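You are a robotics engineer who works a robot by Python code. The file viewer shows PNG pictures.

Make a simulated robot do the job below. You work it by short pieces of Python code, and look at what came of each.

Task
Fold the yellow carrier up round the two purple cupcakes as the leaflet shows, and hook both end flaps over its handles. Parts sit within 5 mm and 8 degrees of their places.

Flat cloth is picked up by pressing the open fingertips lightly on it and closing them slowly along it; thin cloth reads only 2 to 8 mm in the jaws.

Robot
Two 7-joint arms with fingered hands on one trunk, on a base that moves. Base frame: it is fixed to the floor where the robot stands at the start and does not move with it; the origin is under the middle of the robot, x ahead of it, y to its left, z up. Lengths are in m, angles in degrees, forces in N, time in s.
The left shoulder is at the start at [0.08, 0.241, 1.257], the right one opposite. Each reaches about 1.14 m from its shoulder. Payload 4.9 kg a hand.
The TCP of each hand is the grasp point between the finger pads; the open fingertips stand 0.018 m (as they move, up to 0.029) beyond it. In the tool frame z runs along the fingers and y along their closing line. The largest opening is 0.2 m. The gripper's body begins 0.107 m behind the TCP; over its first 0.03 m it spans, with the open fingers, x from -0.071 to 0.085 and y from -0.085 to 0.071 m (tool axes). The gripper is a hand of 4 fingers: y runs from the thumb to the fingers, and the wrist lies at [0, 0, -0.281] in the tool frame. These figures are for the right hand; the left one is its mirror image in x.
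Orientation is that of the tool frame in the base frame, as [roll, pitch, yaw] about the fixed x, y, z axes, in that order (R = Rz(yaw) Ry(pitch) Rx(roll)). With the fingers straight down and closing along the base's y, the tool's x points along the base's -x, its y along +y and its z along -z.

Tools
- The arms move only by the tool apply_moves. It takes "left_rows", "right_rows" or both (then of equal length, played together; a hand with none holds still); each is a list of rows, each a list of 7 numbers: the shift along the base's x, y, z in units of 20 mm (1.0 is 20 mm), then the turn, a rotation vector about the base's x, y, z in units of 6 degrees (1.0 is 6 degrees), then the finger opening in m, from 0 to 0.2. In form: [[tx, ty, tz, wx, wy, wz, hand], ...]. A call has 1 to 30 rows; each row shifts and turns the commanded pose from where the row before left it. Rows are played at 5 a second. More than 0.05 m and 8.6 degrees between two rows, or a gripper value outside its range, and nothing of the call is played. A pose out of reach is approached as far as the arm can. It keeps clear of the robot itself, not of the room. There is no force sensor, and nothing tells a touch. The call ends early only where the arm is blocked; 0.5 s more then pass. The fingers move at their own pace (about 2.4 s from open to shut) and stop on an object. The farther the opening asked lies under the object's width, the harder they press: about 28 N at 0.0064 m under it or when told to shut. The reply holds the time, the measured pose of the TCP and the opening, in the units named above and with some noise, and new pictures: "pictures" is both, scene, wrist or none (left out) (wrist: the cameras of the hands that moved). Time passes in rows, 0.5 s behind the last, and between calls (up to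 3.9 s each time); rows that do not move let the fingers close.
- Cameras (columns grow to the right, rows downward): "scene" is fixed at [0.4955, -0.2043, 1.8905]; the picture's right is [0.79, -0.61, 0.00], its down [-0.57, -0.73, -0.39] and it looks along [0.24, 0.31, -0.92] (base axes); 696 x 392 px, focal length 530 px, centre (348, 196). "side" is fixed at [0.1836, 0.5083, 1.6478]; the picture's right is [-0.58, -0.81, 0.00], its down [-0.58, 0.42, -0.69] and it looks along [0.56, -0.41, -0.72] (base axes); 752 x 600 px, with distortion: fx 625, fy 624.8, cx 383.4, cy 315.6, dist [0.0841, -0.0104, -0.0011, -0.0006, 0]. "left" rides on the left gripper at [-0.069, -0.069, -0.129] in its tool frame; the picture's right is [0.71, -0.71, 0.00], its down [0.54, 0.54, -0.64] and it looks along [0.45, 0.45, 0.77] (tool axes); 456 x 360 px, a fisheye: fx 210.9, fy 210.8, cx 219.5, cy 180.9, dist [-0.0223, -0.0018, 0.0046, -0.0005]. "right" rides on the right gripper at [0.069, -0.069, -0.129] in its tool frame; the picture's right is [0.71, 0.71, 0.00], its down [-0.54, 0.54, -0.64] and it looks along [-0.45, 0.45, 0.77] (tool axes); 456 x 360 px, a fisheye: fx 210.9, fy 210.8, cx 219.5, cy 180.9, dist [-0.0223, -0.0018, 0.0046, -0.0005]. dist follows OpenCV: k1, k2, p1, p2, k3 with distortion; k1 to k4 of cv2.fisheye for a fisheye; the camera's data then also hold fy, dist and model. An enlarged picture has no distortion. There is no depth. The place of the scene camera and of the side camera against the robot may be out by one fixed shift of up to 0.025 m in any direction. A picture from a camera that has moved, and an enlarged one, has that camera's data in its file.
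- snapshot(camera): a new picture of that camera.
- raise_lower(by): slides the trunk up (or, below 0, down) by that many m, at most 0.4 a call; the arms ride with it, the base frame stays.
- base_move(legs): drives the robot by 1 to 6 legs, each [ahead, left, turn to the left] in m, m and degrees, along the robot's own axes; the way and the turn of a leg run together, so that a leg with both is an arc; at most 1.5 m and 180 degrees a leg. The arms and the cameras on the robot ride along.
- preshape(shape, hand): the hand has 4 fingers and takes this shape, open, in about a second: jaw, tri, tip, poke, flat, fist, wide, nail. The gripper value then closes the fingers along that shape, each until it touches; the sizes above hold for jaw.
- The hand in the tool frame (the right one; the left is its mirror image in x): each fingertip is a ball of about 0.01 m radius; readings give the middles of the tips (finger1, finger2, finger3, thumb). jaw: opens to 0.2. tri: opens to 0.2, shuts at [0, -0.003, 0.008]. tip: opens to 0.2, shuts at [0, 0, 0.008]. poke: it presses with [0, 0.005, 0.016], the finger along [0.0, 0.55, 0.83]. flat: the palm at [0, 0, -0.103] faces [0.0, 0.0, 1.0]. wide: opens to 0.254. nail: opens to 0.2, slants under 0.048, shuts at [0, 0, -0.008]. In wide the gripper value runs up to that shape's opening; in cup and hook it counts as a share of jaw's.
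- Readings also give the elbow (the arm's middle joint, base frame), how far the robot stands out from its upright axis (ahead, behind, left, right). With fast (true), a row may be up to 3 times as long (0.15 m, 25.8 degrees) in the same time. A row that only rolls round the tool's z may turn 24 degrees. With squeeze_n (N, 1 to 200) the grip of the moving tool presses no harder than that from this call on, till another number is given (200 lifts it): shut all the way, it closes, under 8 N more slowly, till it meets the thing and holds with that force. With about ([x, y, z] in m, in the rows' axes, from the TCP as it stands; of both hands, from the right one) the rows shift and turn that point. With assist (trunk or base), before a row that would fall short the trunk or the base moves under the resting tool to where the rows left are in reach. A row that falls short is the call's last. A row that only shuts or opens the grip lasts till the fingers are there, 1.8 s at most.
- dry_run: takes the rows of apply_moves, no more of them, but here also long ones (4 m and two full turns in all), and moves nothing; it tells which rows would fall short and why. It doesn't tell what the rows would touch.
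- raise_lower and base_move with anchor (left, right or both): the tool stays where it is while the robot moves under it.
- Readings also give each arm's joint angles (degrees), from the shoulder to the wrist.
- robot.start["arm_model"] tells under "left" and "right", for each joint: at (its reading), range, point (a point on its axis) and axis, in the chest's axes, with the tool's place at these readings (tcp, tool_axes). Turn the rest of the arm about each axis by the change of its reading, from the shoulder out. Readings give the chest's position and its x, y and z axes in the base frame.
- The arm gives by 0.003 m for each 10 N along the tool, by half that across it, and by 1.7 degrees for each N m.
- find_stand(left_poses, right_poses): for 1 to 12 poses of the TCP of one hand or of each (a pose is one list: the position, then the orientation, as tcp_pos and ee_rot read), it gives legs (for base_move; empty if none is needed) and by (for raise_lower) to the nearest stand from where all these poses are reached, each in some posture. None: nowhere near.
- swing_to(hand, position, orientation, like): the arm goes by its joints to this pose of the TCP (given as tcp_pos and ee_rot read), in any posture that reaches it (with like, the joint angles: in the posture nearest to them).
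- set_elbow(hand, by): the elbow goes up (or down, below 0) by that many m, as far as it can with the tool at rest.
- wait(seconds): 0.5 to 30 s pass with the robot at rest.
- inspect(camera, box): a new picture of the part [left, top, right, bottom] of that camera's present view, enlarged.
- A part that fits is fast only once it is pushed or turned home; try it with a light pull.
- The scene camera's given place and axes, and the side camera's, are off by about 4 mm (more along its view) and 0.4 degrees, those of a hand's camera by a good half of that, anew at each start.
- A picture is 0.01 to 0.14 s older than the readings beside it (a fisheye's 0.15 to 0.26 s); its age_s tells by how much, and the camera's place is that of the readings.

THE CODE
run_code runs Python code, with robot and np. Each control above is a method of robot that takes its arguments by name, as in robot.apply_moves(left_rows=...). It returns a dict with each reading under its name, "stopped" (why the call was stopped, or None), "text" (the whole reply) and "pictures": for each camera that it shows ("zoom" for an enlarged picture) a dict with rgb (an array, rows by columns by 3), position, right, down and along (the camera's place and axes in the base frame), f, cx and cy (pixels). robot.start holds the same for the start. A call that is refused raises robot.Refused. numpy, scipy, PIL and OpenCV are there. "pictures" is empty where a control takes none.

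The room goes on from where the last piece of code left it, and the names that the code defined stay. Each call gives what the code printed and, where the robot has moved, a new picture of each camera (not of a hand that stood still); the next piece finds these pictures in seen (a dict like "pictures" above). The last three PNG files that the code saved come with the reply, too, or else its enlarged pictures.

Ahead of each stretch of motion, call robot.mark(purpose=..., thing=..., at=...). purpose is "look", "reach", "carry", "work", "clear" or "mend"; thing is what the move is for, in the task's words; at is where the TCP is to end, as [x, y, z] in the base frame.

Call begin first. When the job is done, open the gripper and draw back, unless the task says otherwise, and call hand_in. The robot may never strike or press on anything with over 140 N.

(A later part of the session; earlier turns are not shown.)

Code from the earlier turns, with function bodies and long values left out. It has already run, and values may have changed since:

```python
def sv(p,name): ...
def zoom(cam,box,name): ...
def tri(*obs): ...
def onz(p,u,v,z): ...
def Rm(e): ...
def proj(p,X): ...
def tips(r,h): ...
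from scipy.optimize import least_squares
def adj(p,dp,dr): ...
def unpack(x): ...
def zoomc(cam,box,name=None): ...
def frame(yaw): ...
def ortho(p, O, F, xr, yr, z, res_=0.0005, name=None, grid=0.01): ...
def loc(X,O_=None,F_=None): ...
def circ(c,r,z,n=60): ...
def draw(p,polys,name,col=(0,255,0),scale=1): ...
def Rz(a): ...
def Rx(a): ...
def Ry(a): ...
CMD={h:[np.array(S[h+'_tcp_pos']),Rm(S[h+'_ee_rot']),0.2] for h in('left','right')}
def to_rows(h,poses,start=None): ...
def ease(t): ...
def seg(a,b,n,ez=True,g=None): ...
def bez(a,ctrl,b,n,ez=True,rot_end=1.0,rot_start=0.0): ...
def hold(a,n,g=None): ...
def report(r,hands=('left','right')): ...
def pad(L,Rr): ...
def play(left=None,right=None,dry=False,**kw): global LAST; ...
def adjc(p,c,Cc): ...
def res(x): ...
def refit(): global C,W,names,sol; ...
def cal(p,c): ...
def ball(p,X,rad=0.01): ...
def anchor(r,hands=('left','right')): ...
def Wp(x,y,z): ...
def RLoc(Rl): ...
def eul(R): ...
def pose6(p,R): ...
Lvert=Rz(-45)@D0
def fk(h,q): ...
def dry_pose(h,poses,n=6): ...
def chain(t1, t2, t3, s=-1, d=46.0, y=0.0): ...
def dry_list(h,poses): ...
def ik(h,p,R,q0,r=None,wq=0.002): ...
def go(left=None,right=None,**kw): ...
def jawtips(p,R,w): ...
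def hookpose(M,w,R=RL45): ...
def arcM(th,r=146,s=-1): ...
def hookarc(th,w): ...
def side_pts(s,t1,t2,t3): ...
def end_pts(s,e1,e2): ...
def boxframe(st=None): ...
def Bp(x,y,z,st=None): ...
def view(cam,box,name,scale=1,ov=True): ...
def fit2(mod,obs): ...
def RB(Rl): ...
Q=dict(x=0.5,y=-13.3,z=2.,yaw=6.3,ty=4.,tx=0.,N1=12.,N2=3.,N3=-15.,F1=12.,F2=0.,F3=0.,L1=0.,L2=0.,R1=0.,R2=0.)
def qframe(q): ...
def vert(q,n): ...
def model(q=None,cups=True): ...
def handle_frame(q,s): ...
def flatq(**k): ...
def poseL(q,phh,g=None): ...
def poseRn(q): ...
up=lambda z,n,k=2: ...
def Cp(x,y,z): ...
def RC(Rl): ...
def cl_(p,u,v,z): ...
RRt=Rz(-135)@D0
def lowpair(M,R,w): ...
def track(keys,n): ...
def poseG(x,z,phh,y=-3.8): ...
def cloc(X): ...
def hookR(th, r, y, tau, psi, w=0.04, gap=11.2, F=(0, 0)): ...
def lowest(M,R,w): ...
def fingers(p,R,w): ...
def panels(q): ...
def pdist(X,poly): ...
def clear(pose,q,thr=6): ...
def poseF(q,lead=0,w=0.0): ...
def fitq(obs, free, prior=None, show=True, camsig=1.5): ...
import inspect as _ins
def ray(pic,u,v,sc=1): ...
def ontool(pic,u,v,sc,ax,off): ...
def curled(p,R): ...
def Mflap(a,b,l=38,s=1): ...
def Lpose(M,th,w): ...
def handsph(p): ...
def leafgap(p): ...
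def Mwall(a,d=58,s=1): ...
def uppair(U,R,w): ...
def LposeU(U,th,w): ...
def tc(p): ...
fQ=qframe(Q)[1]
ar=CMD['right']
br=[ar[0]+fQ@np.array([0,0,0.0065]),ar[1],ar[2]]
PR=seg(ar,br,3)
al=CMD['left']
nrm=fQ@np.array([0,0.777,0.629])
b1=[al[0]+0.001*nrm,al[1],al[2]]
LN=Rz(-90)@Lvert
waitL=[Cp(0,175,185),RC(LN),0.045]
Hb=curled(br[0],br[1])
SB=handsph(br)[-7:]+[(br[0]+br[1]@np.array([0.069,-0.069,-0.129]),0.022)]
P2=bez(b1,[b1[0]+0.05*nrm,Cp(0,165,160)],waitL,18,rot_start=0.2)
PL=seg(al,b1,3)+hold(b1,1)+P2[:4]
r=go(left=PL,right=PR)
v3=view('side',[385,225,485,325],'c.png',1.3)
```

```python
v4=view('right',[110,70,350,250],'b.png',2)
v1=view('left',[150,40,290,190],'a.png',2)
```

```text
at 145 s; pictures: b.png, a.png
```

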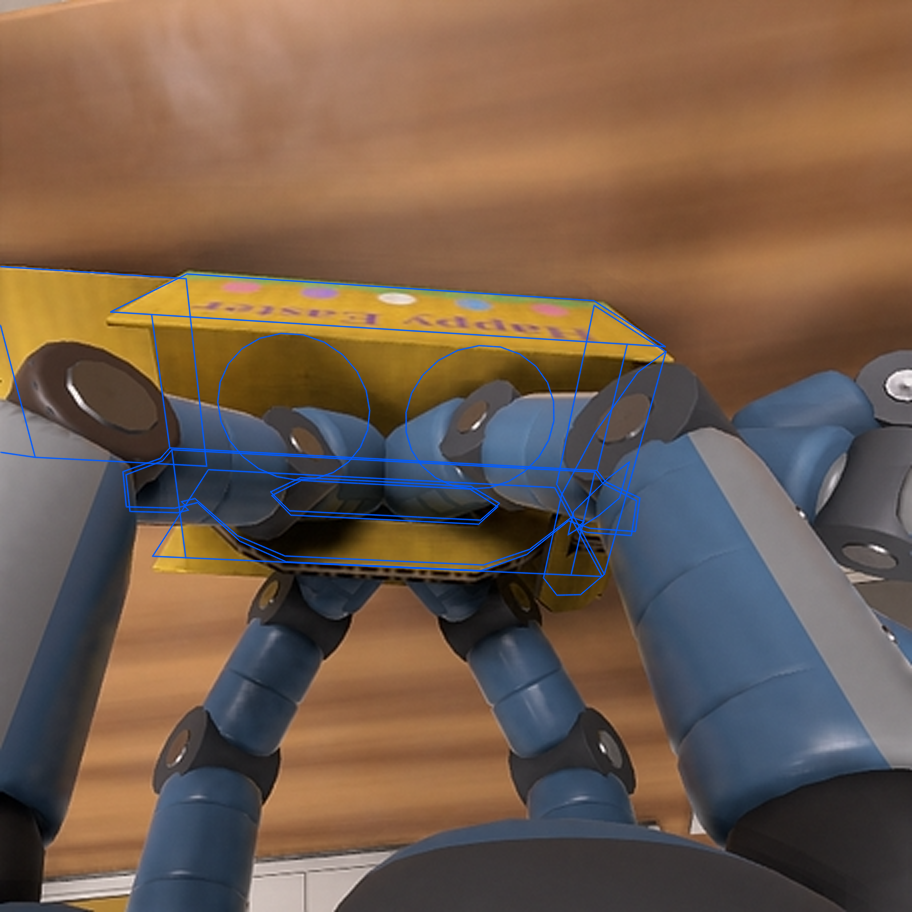

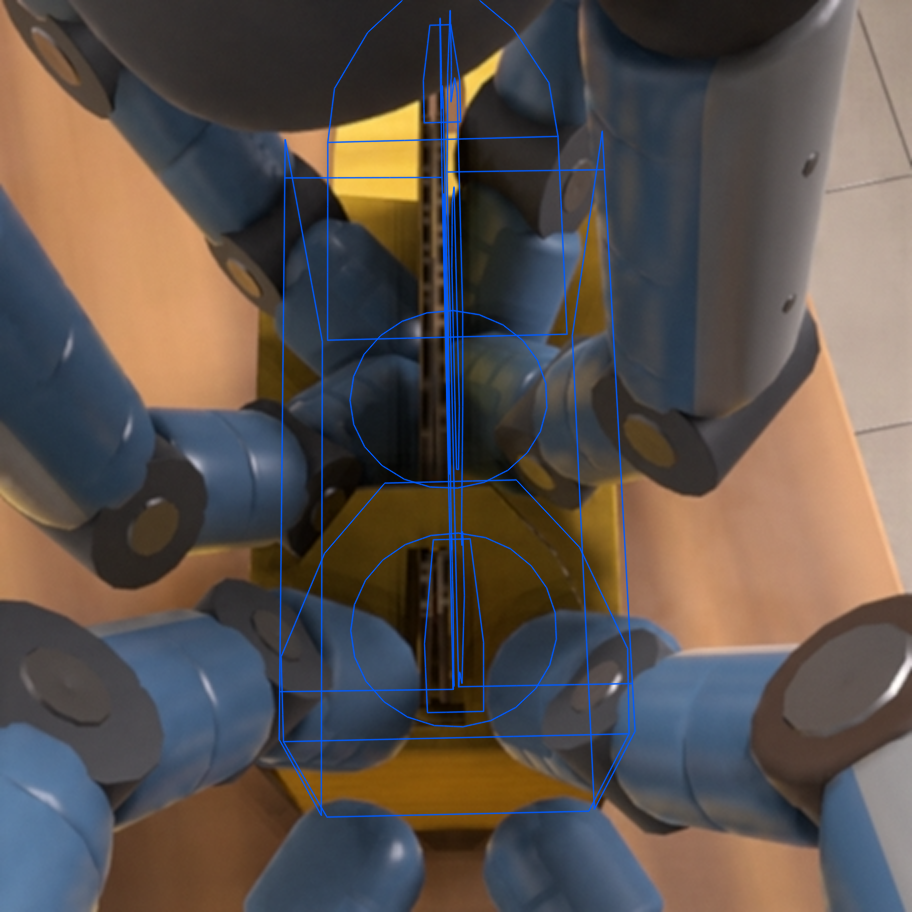

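```python
sh=fitq([(v4,2,{'NA-':(187,271),'NA+':(599,300),'NB-':(107,324),'NB+':(672,359),'Nb-':(151,326),'NT-':(293,567),'NT+':(489,570),'FB-':(152,571),'FB+':(602,598),'LT+':(541,596),'LT-':(556,515)}),
(v1,2,{'LT+':(352,489),'LT-':(491,487),'LO+':(407,549),'Lo-':(464,725),'NE+':(443,612),'FE+':(427,615)}),
(v3,1.3,{'NA+':(424,737),'NB+':(434,505),'NB-':(856,212),'NA-':(831,436),'LB-':(428,503),'NC-':(712,180),'LT-':(455,241),'RO+':(1000,152)} if False else {'NA+':(424,737),'NB+':(434,505),'NB-':(856,212),'NA-':(831,436),'LB-':(428,503),'NC-':(712,180),'LT-':(455,241)})],['x','y','z','ty','tx','yaw','N1','N2','N3','F1','F2','F3','L1','L2'])
for s,k in((-1,'N'),(1,'F')):
    print(k,[np.round(v,1) for v in chain(Q[k+'1'],Q[k+'2'],Q[k+'3'],s)])
print({n:loc(vert(Q,n)).round(1) for n in('NA+','FA+','NA-','FA-','NT+','FT+')})
```

```text
{'x': -24.0, 'y': -37.8, 'z': 2.9, 'yaw': 0.2, 'ty': 2.3, 'tx': 0.5, 'N1': 90.2, 'N2': 96.7, 'N3': 99.8, 'F1': 87.4, 'F2': 97.6, 'F3': 88.1, 'L1': 89.7, 'L2': 40.8, 'R1': 0, 'R2': 0.0}
  shift [ 0.2  0.6 -0.4] res {'NA-': [-0.2, 0.5], 'NA+': [1.0, 0.6], 'NB-': [0.2, -0.5], 'NB+': [0.3, 0.3], 'Nb-': [-0.4, -0.3], 'NT-': [-1.2, -1.0], 'NT+': [-1.6, 0.5], 'FB-': [1.1, 0.4], 'FB+': [-0.3, -1.0], 'LT+': [-0.2, -0.3], 'LT-': [0.7, 0.1]}
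  shift [-0.4 -2.2  0.3] res {'LT+': [0.5, 0.2], 'LT-': [-0.5, -0.4], 'LO+': [-0.1, -0.3], 'Lo-': [0.3, -0.4], 'NE+': [-0.1, 0.8], 'FE+': [-0.0, -0.0]}
  shift [0.2 0.8 0.1] res {'NA+': [0.3, -0.2], 'NB+': [-0.2, 0.5], 'NB-': [0.3, -0.6], 'NA-': [0.5, 0.1], 'LB-': [-0.5, 0.7], 'NC-': [-1.0, -0.4], 'LT-': [0.1, -0.0]}
N [array([-36. ,   0. ,  -0.8]), array([-35.7,   0. ,  65.7]), array([-1. ,  0. , 61.5]), array([ -3.3,   0. , 107.4]), np.float64(87.1)]
F [array([36. ,  0. , -0.8]), array([39. ,  0. , 65.6]), array([ 4.2,  0. , 62.6]), array([ -1.4,   0. , 108.2]), np.float64(96.9)]
{'NA+': array([-60.3,  32.1,   4.2]), 'FA+': array([11.6, 32.3,  1.3]), 'NA-': array([ -59.8, -107.9,    3. ]), 'FA-': array([  12.2, -107.7,    0.1]), 'NT+': array([-23.2, -18.8, 120.6]), 'FT+': array([-22. , -18.8, 121.3])}
at 145 s; pictures: none, as the robot has not moved
```

```python
Q.update(z=0,tx=0,ty=0,y=-38.5,N1=90,N2=95,N3=95,F1=90,F2=95,F3=95)
fQ=qframe(Q)[1]
def RposeL(M,th,w): return lowpair(Cp(*M),RC(Rx(th)@RRt),w)
def RposeU(U,th,w): return uppair(Cp(*U),RC(Rx(th)@RRt),w)
ar=CMD['right'];b0=[ar[0]+fQ@np.array([-0.002,0,-0.0035]),ar[1],ar[2]]
PR=seg(ar,b0,2)+hold(b0,1,0.064)
b0o=[b0[0],b0[1],0.064];pre=RposeL([0,-197,30],45,0.064)
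PR+=bez(b0o,[b0[0]+np.array([0,0,0.09]),Cp(0,-60,200),Cp(0,-190,170)],pre,25,rot_start=0.26,rot_end=0.95)
al=CMD['left'];over=[Cp(0,0,168),RC(LN),0.045]
PL=bez(al,[Cp(0,160,150),Cp(0,215,185),Cp(0,215,200),Cp(0,110,195)],over,28,rot_end=0.68)
for i,p in enumerate(PL): p[2]=0.024 if i<6 else 0.045
ql=np.array(r['left_joint angles']);qr=np.array(r['right_joint angles'])
for p,pr in zip(PL,PR):
    S=handsph(p)+[(p[0]+p[1]@np.array([-0.069,-0.069,-0.129]),0.022)];SB=handsph(pr)+[(pr[0]+pr[1]@np.array([0.069,-0.069,-0.129]),0.022)]
    A=np.array([x for x,_ in S]);B=np.array([x for x,_ in SB]);g=(np.linalg.norm(A[:,None]-B[None],axis=2)-np.array([a for _,a in S])[:,None]-np.array([a for _,a in SB])[None]).min()
    qr,e,el=ik('right',pr[0],pr[1],qr)
    print(cloc(p[0]).round(0),cloc(pr[0]).round(0),'hands %.0f'%(g*1000),'leaf %.0f'%leafgap(p),'|',clear(pr,Q,5),el.round(2))
print(qr.round(0))
t=play(left=PL,right=PR,dry=True)['text']
```

```text
[  0. 103. 114.] [ 5.  2. 86.] hands 26 leaf 61 | finger z 66 body z 180 f0.0-Nhand 5, f0.6-Lflap 4, f1.0-Froof -0, f2.1-Fwall 5, f2.0-Froof -1, f3.0-Nhand 2, f3.0-Fhand 4 [ 0.63 -0.42  1.29]
[  0. 110. 118.] [ 4.  2. 84.] hands 32 leaf 61 | finger z 64 body z 178 f0.0-Nroof 4, f0.6-Lflap 4, f1.0-Froof -2, f2.1-Fwall 4, f2.0-Froof -2, f3.0-Nroof 4, f3.0-Nhand 3 [ 0.63 -0.42  1.29]
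[  0. 118. 123.] [ 4.  2. 84.] hands 38 leaf 61 | finger z 62 body z 178 f0.4-Lflap 4, f1.0-Fwall -2, f1.0-Froof -4, f1.5-Lflap 5, f2.0-Fwall -5, f2.0-Froof -5, f3.0-Nroof 5 [ 0.63 -0.42  1.29]
[  0. 127. 129.] [ 4.  2. 92.] hands 44 leaf 62 | finger z 70 body z 186 f1.0-Fwall 5, f1.0-Froof 4, f1.3-Lflap 4, f2.0-Fwall 3, f2.0-Froof 3 [ 0.63 -0.42  1.29]
[  0. 136. 135.] [  4.   1. 101.] hands 50 leaf 63 | finger z 79 body z 195 f1.2-Lflap 4 [ 0.63 -0.42  1.3 ]
[  0. 145. 141.] [  3.  -0. 110.] hands 57 leaf 65 | finger z 88 body z 205 f1.0-Lflap 5 [ 0.63 -0.42  1.3 ]
[  0. 154. 147.] [  3.  -3. 120.] hands 61 leaf 63 | finger z 98 body z 215  [ 0.63 -0.42  1.31]
[  0. 162. 154.] [  3.  -7. 130.] hands 70 leaf 66 | finger z 108 body z 224  [ 0.63 -0.42  1.31]
[  0. 169. 160.] [  3. -12. 139.] hands 81 leaf 70 | finger z 117 body z 234  [ 0.62 -0.43  1.32]
[  0. 175. 165.] [  3. -18. 148.] hands 92 leaf 75 | finger z 126 body z 241  [ 0.62 -0.43  1.32]
[  0. 179. 171.] [  2. -27. 155.] hands 97 leaf 80 | finger z 132 body z 247  [ 0.62 -0.44  1.32]
[  0. 182. 175.] [  2. -36. 161.] hands 102 leaf 87 | finger z 137 body z 250  [ 0.61 -0.45  1.32]
[  0. 182. 179.] [  2. -48. 166.] hands 109 leaf 93 | finger z 140 body z 250  [ 0.6  -0.47  1.32]
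[  0. 180. 183.] [  2. -60. 169.] hands 117 leaf 100 | finger z 141 body z 249  [ 0.6  -0.48  1.32]
[  0. 175. 186.] [  1. -74. 170.] hands 127 leaf 106 | finger z 141 body z 244  [ 0.59 -0.49  1.31]
[  0. 168. 188.] [  1. -88. 169.] hands 137 leaf 107 | finger z 138 body z 238  [ 0.58 -0.51  1.3 ]
[  0. 158. 189.] [   1. -102.  166.] hands 147 leaf 109 | finger z 134 body z 229  [ 0.57 -0.52  1.29]
[  0. 147. 189.] [   1. -116.  162.] hands 156 leaf 111 | finger z 128 body z 218  [ 0.56 -0.54  1.27]
[  0. 133. 189.] [   0. -130.  155.] hands 156 leaf 113 | finger z 120 body z 206  [ 0.54 -0.55  1.26]
[  0. 118. 188.] [   0. -143.  147.] hands 158 leaf 115 | finger z 111 body z 192  [ 0.53 -0.57  1.24]
[  0. 102. 187.] [   0. -154.  137.] hands 158 leaf 117 | finger z 101 body z 176  [ 0.52 -0.58  1.22]
[  0.  86. 184.] [   0. -163.  126.] hands 157 leaf 119 | finger z 90 body z 160  [ 0.5  -0.59  1.2 ]
[  0.  69. 182.] [   0. -170.  114.] hands 156 leaf 121 | finger z 78 body z 144  [ 0.49 -0.59  1.18]
[  0.  53. 179.] [   0. -176.  102.] hands 153 leaf 122 | finger z 66 body z 127  [ 0.48 -0.6   1.16]
[  0.  38. 176.] [   0. -179.   90.] hands 148 leaf 123 | finger z 54 body z 112  [ 0.47 -0.6   1.14]
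[  0.  23. 173.] [   0. -181.   78.] hands 143 leaf 124 | finger z 42 body z 97  [ 0.46 -0.6   1.12]
[  0.  11. 171.] [   0. -182.   67.] hands 138 leaf 125 | finger z 31 body z 84  [ 0.45 -0.6   1.11]
[  0.   0. 168.] [  -0. -182.   57.] hands 131 leaf 126 | finger z 21 body z 74  [ 0.45 -0.6   1.11]
[ 63.  70. -87.  92. 113. -79.  62.]
left_rows 28 max step 0.0168 m 6.5 deg
right_rows 28 max step 0.0151 m 7.2 deg
every row is in reach
left fingertips at the last pose, as now bent (base frame): [[0.767, -0.078, 1.018], [0.797, -0.073, 1.018], [0.793, -0.043, 1.017], [0.762, -0.047, 1.018]]
right fingertips at the last pose, as now bent (base frame): [[0.81, -0.231, 0.926], [0.813, -0.244, 0.915], [0.799, -0.246, 0.916], [0.794, -0.233, 0.926]]
at 145 s; pictures: scene, side
```

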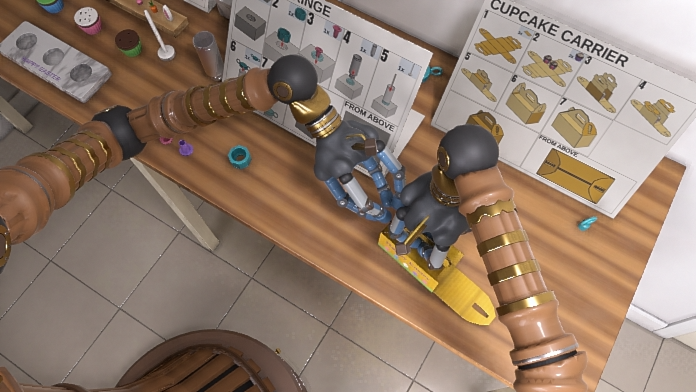

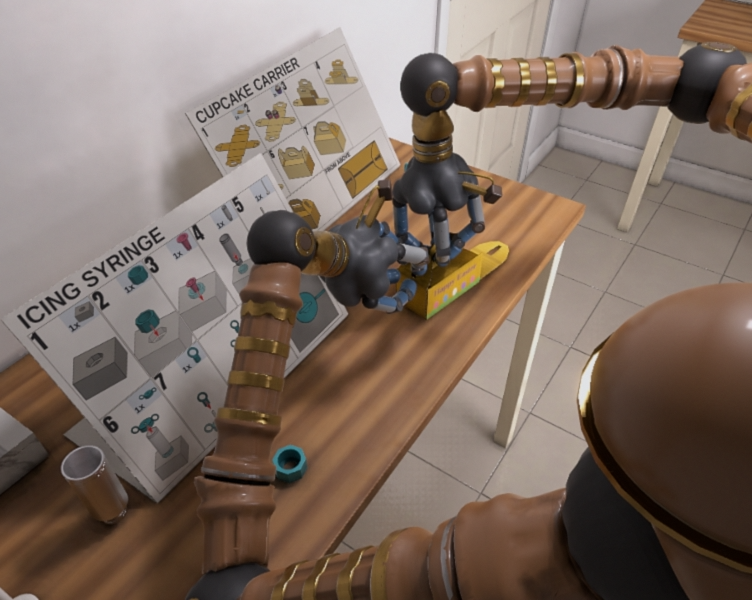

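```python
ar=CMD['right'];b0=[ar[0]+fQ@np.array([-0.0015,0,-0.0005]),fQ@Ry(-4)@fQ.T@ar[1],ar[2]]
up1=lambda p,dz,w:[p[0]+np.array([0,0,dz]),p[1],w]
PR=seg(ar,b0,2)+[up1(b0,0.0005,0.05),up1(b0,0.002,0.05),up1(b0,0.005,0.05)]
b0o=PR[-1];pre=RposeL([0,-197,30],45,0.064)
P3=bez(b0o,[b0o[0]+np.array([0,0,0.085]),Cp(0,-60,190),Cp(0,-190,160)],pre,24,rot_start=0.24,rot_end=0.95)
for i,p in enumerate(P3): p[2]=0.05 if i<10 else 0.064
PR+=P3
PL=bez(al,[Cp(0,150,150),Cp(0,175,180),Cp(0,150,190),Cp(0,60,185)],over,29,rot_end=0.75)
for i,p in enumerate(PL): p[2]=0.024 if i<6 else 0.045
def hgap(p,pr):
    S=handsph(p)+[(p[0]+p[1]@np.array([-0.069,-0.069,-0.129]),0.022)];SB=handsph(pr)+[(pr[0]+pr[1]@np.array([0.069,-0.069,-0.129]),0.022)]
    A=np.array([x for x,_ in S]);B=np.array([x for x,_ in SB]);return 1000*(np.linalg.norm(A[:,None]-B[None],axis=2)-np.array([a for _,a in S])[:,None]-np.array([a for _,a in SB])[None]).min()
for p,pr in list(zip(PL,PR))[2:]:
    print(cloc(p[0]).round(0),cloc(pr[0]).round(0),'hands %.0f'%hgap(p,pr),'|',clear(pr,Q,5),'|',clear(p,Q,15)[22:])
```

```text
[  0. 113. 123.] [ 4.  2. 87.] hands 32 | finger z 68 body z 189 f0.5-Lflap 4, f1.0-Fwall 5, f1.0-Froof 2, f1.5-Lflap 5, f2.0-Fwall 2, f2.0-Froof 1 |  
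[  0. 119. 128.] [ 4.  2. 89.] hands 37 | finger z 70 body z 190 f0.4-Lflap 5, f1.0-Froof 3, f1.5-Lflap 5, f2.0-Fwall 4, f2.0-Froof 3 | 6 
[  0. 125. 133.] [ 4.  2. 92.] hands 40 | finger z 73 body z 193 f0.4-Lflap 5, f1.4-Lflap 4 | 6 
[  0. 131. 139.] [  4.   2. 100.] hands 42 | finger z 80 body z 201 f1.2-Lflap 5 | 7 
[  0. 136. 144.] [  4.   1. 108.] hands 41 | finger z 89 body z 210  | 8 
[  0. 141. 150.] [  4.  -1. 118.] hands 44 | finger z 98 body z 219  | 0 
[  0. 144. 155.] [  4.  -3. 127.] hands 49 | finger z 108 body z 228  | 1 
[  0. 146. 160.] [  4.  -7. 136.] hands 54 | finger z 117 body z 237  | 3 
[  0. 147. 165.] [  3. -13. 144.] hands 61 | finger z 125 body z 245  | 4 
[  0. 146. 169.] [  3. -21. 151.] hands 66 | finger z 131 body z 250  | 4 
[  0. 144. 172.] [  3. -30. 157.] hands 66 | finger z 136 body z 253  | 4 
[  0. 140. 175.] [  2. -40. 162.] hands 66 | finger z 139 body z 253  | 3 
[  0. 134. 178.] [  2. -53. 165.] hands 68 | finger z 140 body z 251  | 1 
[  0. 127. 180.] [  2. -66. 166.] hands 71 | finger z 138 body z 246  | 9 
[  0. 119. 181.] [  1. -81. 165.] hands 79 | finger z 135 body z 240  | 5 
[  0. 109. 182.] [  1. -96. 162.] hands 89 | finger z 131 body z 230  | 0 
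[  0.  98. 182.] [   1. -111.  157.] hands 100 | finger z 125 body z 219  | 4 
[  0.  87. 182.] [   1. -125.  151.] hands 111 | finger z 117 body z 206  | 6 
[  0.  75. 181.] [   0. -139.  143.] hands 112 | finger z 108 body z 192  | 8 
[  0.  63. 180.] [   0. -151.  134.] hands 115 | finger z 98 body z 176  | 9 
[  0.  52. 178.] [   0. -161.  123.] hands 120 | finger z 87 body z 160  | 7 
[  0.  41. 177.] [   0. -169.  112.] hands 125 | finger z 76 body z 143  | 6 
[  0.  30. 175.] [   0. -175.  100.] hands 129 | finger z 64 body z 127  | 4 
[  0.  21. 173.] [   0. -179.   88.] hands 131 | finger z 52 body z 111  | 2 
[  0.  13. 171.] [   0. -181.   77.] hands 133 | finger z 41 body z 96  | 0 
[  0.   6. 170.] [   0. -182.   66.] hands 133 | finger z 30 body z 84  | 9 
[  0.   0. 168.] [  -0. -182.   57.] hands 131 | finger z 21 body z 74  | 7
at 145 s; pictures: none, as the robot has not moved
```

```python
robot.mark(purpose='reach',thing='right end wall (right hand) and handles (left hand)',at=[float(v) for v in PR[-1][0]])
r=go(left=PL,right=PR)
print(r['left_elbow'],r['right_elbow'],[cloc(t).round(1) for t in tips(r,'left')],[cloc(t).round(1) for t in tips(r,'right')])
v1=view('left',[120,90,320,250],'a.png',2);v2=view('right',[130,0,330,200],'b.png',2);v3=view('side',[385,220,515,330],'c.png',1.3)
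```

```text
t 151.8 stopped None
left [ 0.7802 -0.0602  1.0265] [-179.9, 0.3, 53.5] err mm [ 0.8 -0.7 -2.6] deg [-0.2  0.3  0. ] w 0.0437 jaw
   tips [[-0.0313, 0.0002, 0.0073], [-0.0002, 0.0314, 0.0082], [0.0317, 0.0007, 0.0084], [-0.0002, -0.0321, 0.008]] q [17.3, 88.0, -80.8, 97.0, 89.1, -99.0, 42.8]
right [ 0.805  -0.2378  0.9177] [-144.6, -29.8, 43.7] err mm [-1.1  1.4 -0. ] deg [-0.1  0.2  0.1] w 0.0629 jaw
   tips [[0.0425, -0.0001, 0.0079], [0.0001, 0.0416, 0.0076], [-0.0408, 0.0005, 0.0081], [-0.0002, -0.0419, 0.0077]] q [62.6, 68.1, -84.3, 92.8, 110.6, -81.1, 63.3]
[0.6578, 0.3364, 1.2442] [0.4535, -0.5883, 1.09] [array([-21.3, -23.1, 158.3]), array([ 22.7, -23.1, 157.2]), array([ 23.5,  21.1, 156.9]), array([-22.2,  21.7, 157.5])] [array([  29.1, -153.2,   72.2]), array([  28.5, -195.5,   30.4]), array([ -29.5, -195.1,   30.4]), array([ -30.6, -153.8,   72.1])]
at 152 s; pictures: scene, right, left, side, a.png, b.png, c.png
```

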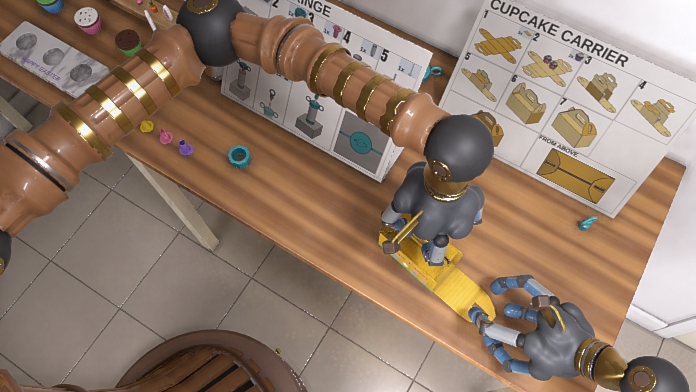

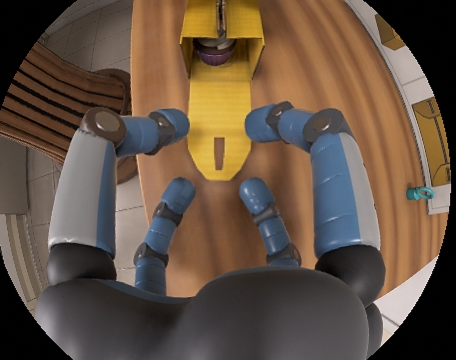

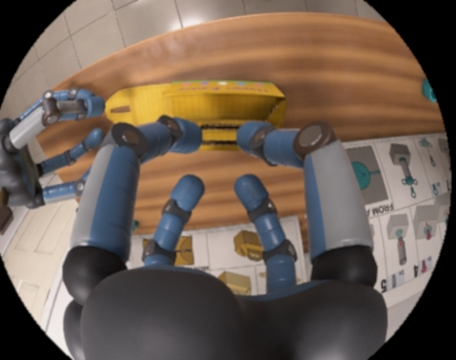

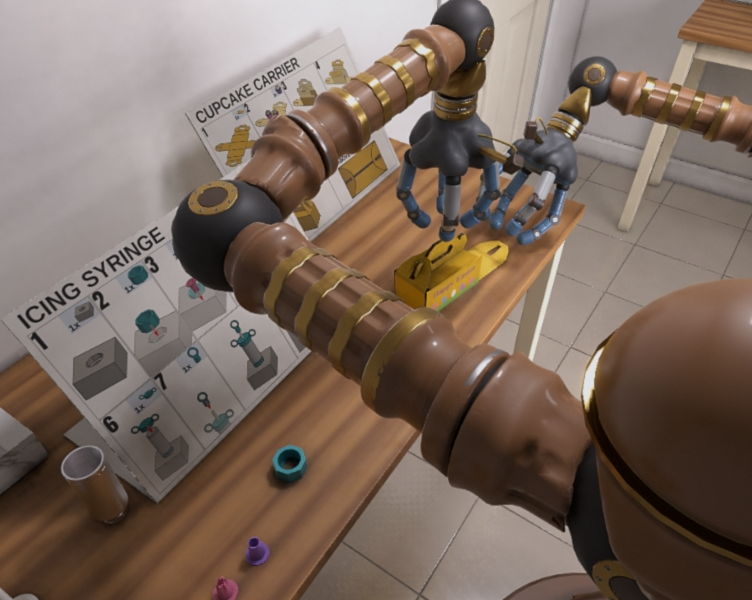

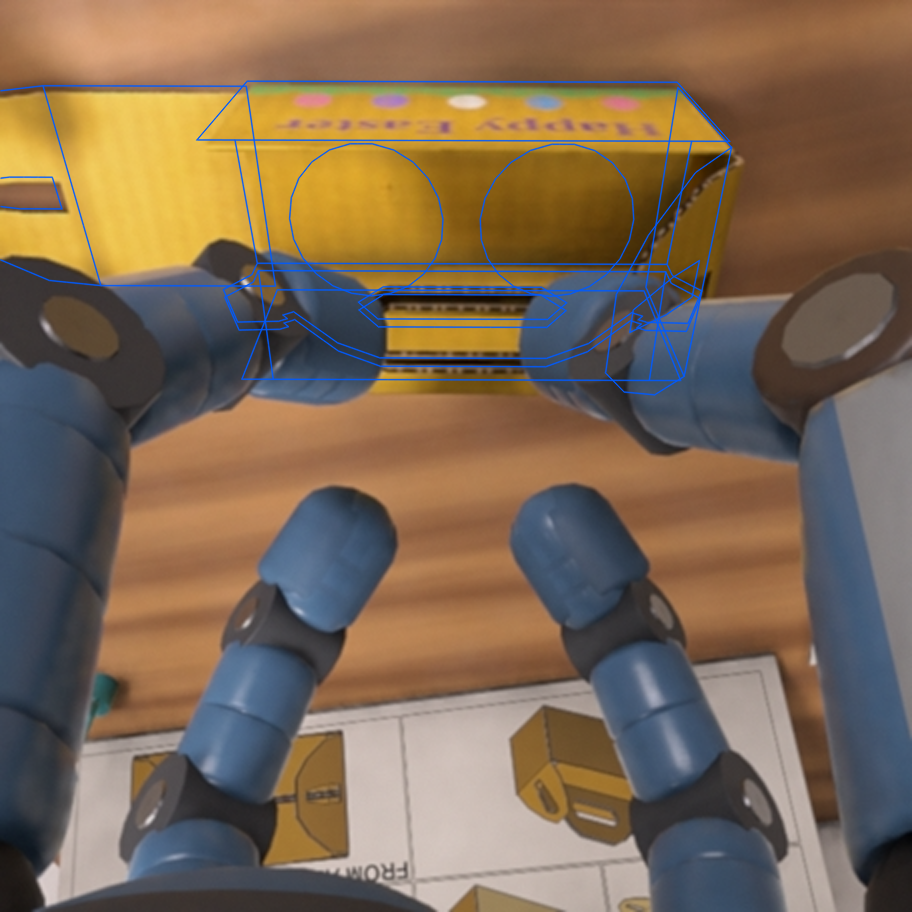

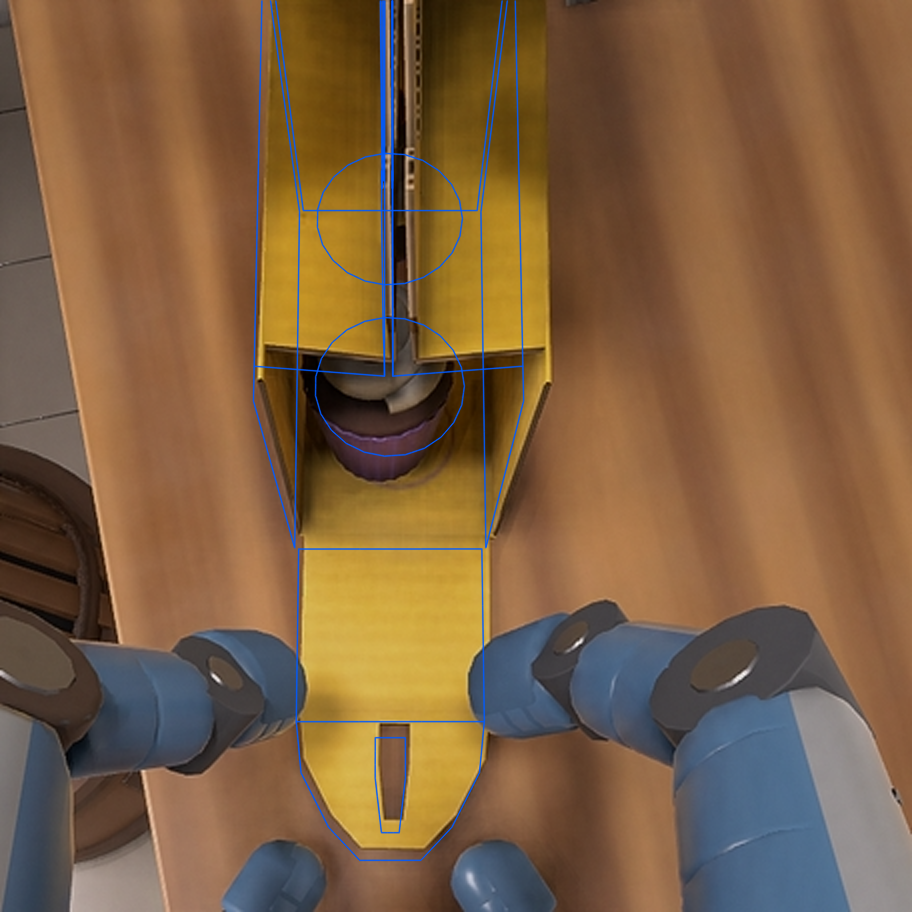

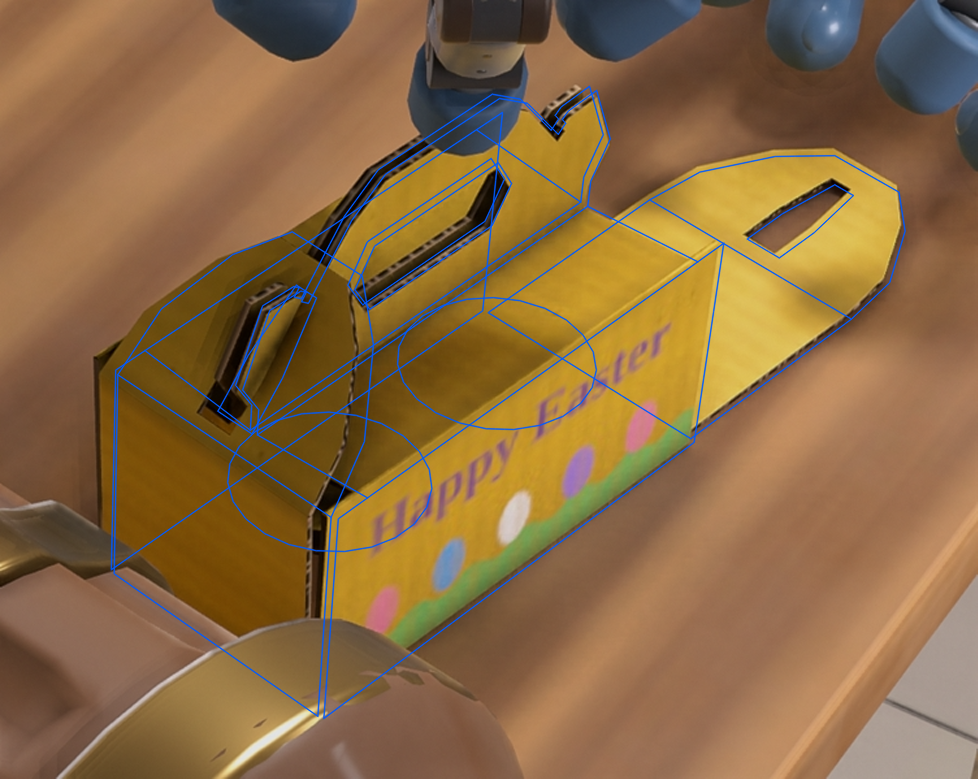

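```python
v5=view('right',[170,20,275,110],'a.png',2,ov=False);v6=view('right',[185,35,255,85],'b.png',2,ov=False);v7=view('scene',[370,220,480,320],'c.png',1.5,ov=False)
```

```text
at 152 s; pictures: a.png, b.png, c.png
```

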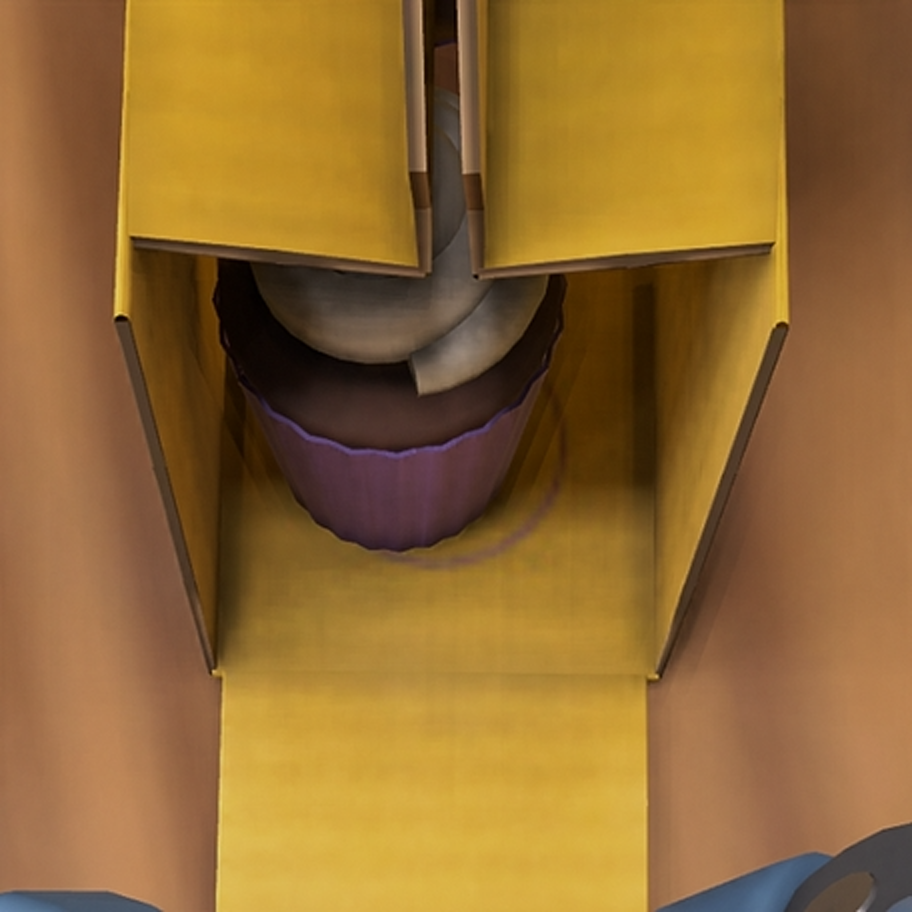

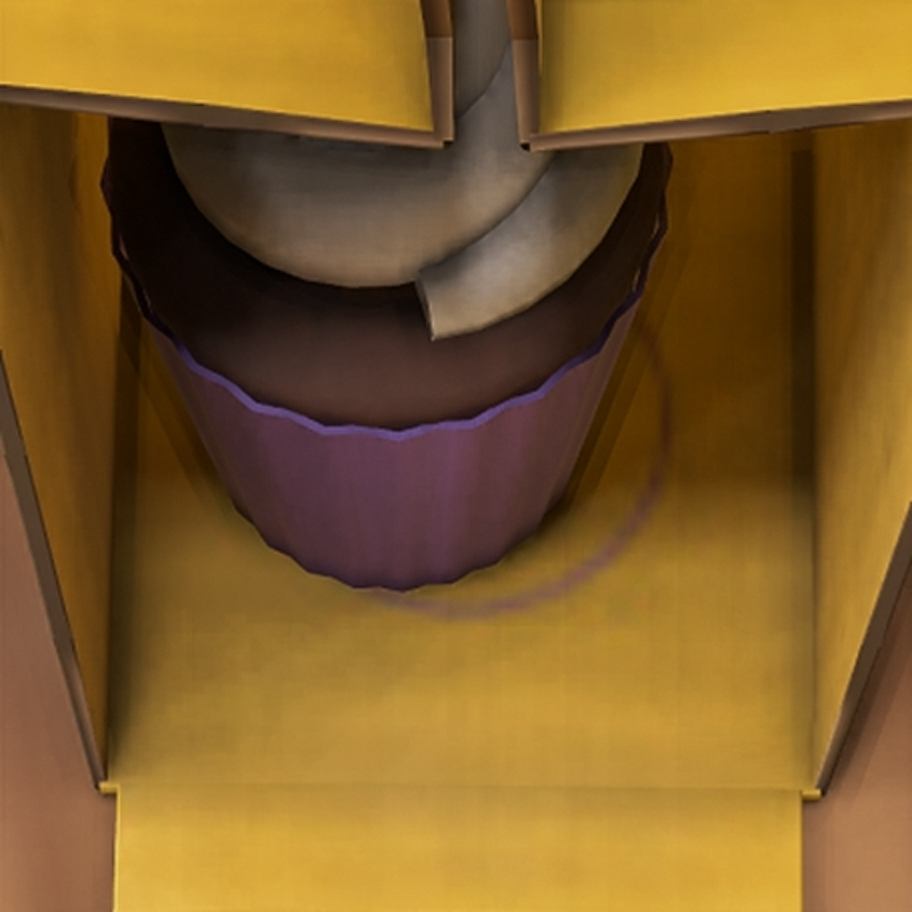

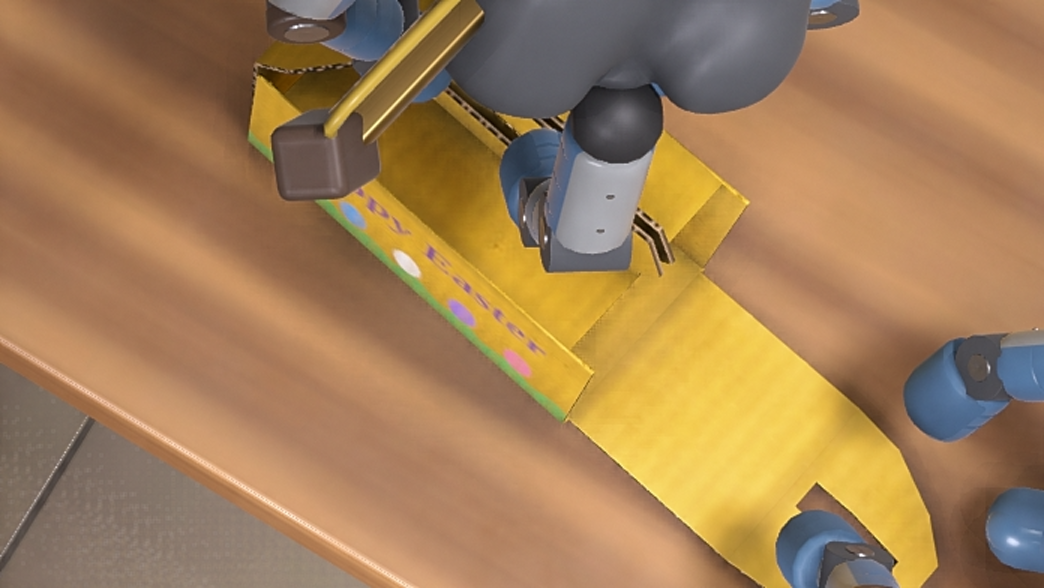

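```python
sh=fitq([(v5,2,{'NA-':(212,674),'FA-':(660,677),'NB-':(121,318),'FB-':(783,323),'Nb-':(130,243),'Fb-':(775,247),'NC-':(425,272),'FC-':(478,274),'Ne-':(419,207),'Fe-':(474,208)}),
(v2,2,{'Ro-':(380,724),'Ro+':(409,724),'RT-':(363,848),'RT+':(423,848),'NE-':(388,187),'FE-':(410,188)}),
(v3,1.3,{'NB-':(721,243),'NA-':(692,437),'NB+':(327,513),'FB+':(95,357),'NC-':(588,207),'NE-':(597,92),'LB-':(315,509),'LT-':(353,286),'RO+':(833,180),'Ro-':(778,253)})],['x','y','yaw','N1','N2','N3','F1','F2','F3','L1','L2'])
for s,k in((-1,'N'),(1,'F')):
    print(k,[np.round(v,1) for v in chain(Q[k+'1'],Q[k+'2'],Q[k+'3'],s)])
def cfit(P):
    P=np.array(P);s=least_squares(lambda x:np.linalg.norm(P[:,:2]-x[:2],axis=1)-x[2],[0,-31,20]);return s.x.round(1),np.abs(s.fun).max().round(2)
def cpt(pic,u,v,sc,z): return cloc(onz(pic,u/sc,v/sc,Cp(0,0,z)[2]))
print('corners',cpt(v6,101,785,2,0).round(1),cpt(v6,820,793,2,0).round(1))
print('ring',cfit([cpt(v6,u,v,2,0) for u,v in[(385,599),(430,609),(480,613),(540,601),(595,566),(640,520),(665,470),(667,410),(650,345)]]))
print('base',cfit([cpt(v6,u,v,2,0) for u,v in[(236,508),(268,546),(308,572),(355,587),(402,590),(450,582),(497,562),(538,531),(563,490)]]))
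print('rim',cfit([cpt(v6,u,v,2,28) for u,v in[(100,180),(113,250),(145,315),(190,365),(250,403),(325,430),(400,436),(478,422),(548,391),(602,347),(640,295),(664,225),(671,160)]]))
v8=view('right',[200,0,245,45],'a.png',2,ov=False)
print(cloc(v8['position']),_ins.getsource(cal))
```

```text
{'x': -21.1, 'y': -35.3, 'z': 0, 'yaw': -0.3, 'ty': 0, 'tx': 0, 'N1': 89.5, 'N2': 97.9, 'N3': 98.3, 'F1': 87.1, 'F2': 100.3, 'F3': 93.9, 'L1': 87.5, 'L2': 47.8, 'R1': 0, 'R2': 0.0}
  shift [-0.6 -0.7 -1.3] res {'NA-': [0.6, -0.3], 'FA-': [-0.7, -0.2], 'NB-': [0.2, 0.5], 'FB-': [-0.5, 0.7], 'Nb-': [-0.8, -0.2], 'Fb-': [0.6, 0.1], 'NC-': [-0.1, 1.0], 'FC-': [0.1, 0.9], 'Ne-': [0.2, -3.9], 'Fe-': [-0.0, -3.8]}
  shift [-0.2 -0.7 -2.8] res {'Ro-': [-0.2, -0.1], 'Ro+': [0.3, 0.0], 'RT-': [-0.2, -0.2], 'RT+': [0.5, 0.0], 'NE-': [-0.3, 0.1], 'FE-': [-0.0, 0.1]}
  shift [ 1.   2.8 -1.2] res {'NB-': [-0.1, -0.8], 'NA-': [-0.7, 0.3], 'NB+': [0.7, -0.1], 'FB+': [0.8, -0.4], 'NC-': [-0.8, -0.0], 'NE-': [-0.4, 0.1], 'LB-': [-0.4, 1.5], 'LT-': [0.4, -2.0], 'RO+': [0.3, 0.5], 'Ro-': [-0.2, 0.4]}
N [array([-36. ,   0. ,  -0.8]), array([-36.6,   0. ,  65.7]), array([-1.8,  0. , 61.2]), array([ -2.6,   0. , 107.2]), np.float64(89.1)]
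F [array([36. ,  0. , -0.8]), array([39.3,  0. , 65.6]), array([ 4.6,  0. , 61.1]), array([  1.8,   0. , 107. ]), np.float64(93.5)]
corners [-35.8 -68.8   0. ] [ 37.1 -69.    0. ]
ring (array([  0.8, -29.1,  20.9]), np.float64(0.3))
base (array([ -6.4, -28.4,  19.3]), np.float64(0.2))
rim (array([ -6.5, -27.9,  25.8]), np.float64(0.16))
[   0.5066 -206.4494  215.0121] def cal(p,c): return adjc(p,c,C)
at 152 s; pictures: a.png
```

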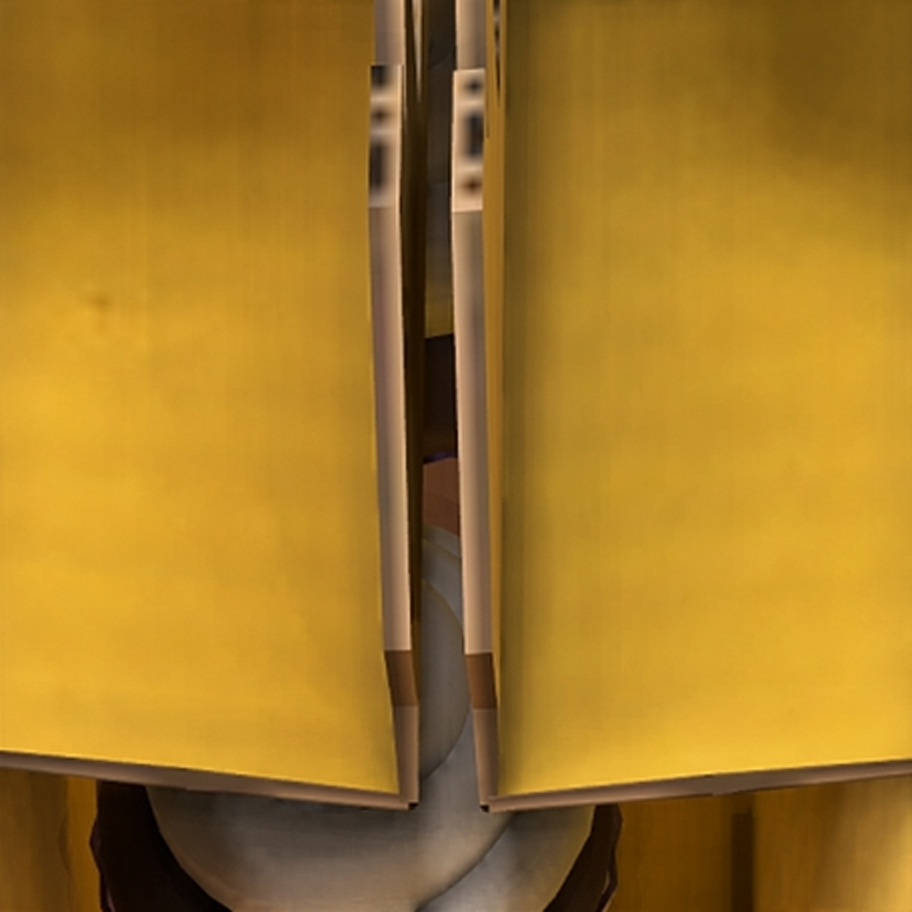

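```python
va=view('scene',[490,70,600,160],'a.png',1.5,ov=False);vb=view('side',[405,245,450,290],'b.png',1.3,ov=False);vc=view('scene',[530,135,625,215],'c.png',1.5,ov=False)
```

```text
at 152 s; pictures: a.png, b.png, c.png
```

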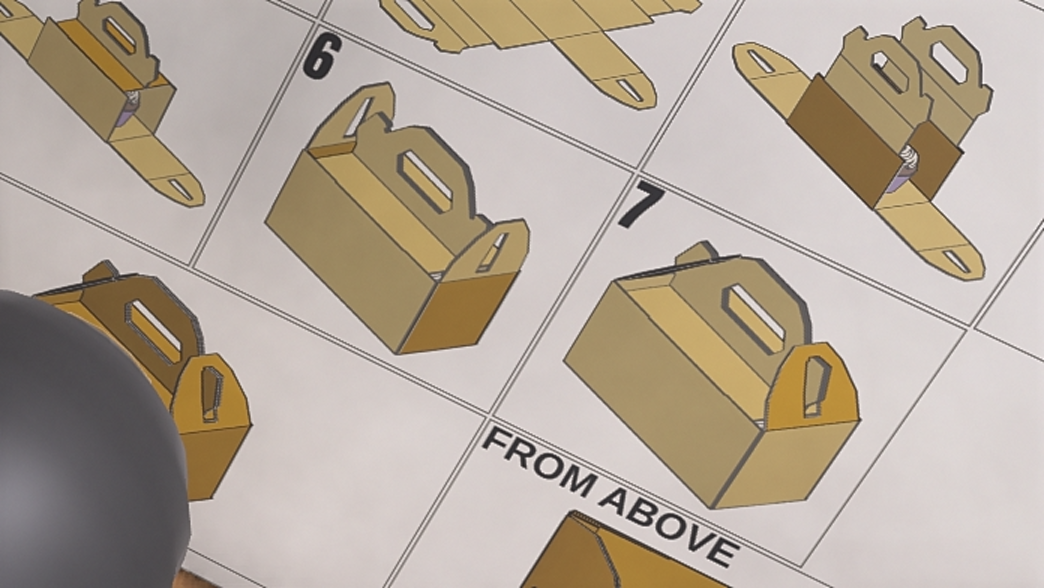

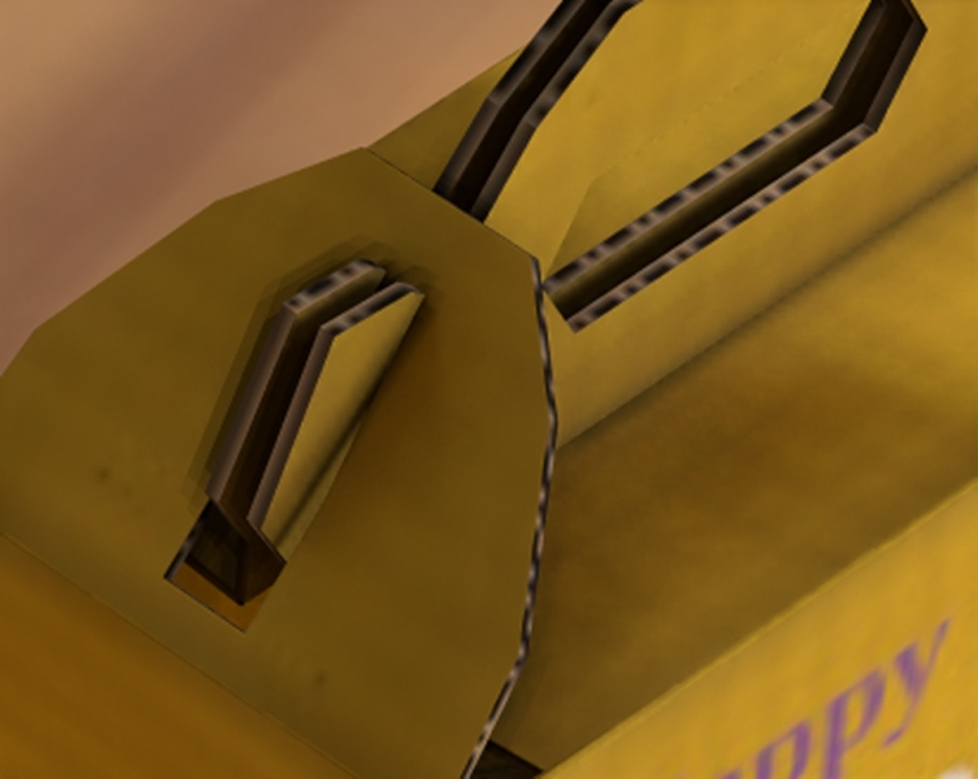

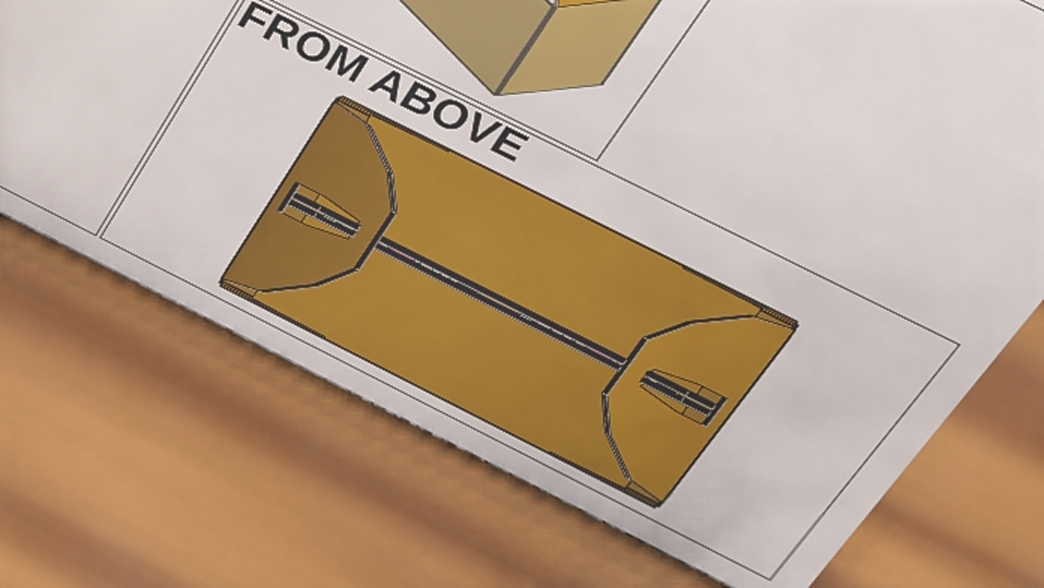

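```python
Q.update(y=-36.5)
lookR=RposeL([8,-255,17],62,0.064)
print(cloc(lookR[0]+lookR[1]@np.array([0.069,-0.069,-0.129])),clear(lookR,Q))
PR=seg(CMD['right'],lookR,7)
robot.mark(purpose='look',thing='cupcakes inside the carrier',at=[float(v) for v in lookR[0]])
r=go(right=PR)
print(r['right_elbow'])
v2=view('right',[170,0,270,100],'a.png',2);v5=view('right',[188,5,248,65],'b.png',2,ov=False)
```

```text
[   8.     -316.2098  193.6985] finger z 8 body z 24 
t 153.6 stopped None
right [ 0.8232 -0.3019  0.9094] [-127.2, -38.6, 33.4] err mm [-0.9 -0.1  1.4] deg [-0.2 -0.1  0.2] w 0.0629 jaw
   tips [[0.0425, -0.0001, 0.0079], [0.0001, 0.0416, 0.0076], [-0.0408, 0.0005, 0.0081], [-0.0002, -0.0419, 0.0077]] q [62.7, 62.5, -79.7, 75.3, 122.4, -89.5, 47.2]
[0.4411, -0.5788, 1.0522]
at 154 s; pictures: scene, right, side, a.png, b.png
```

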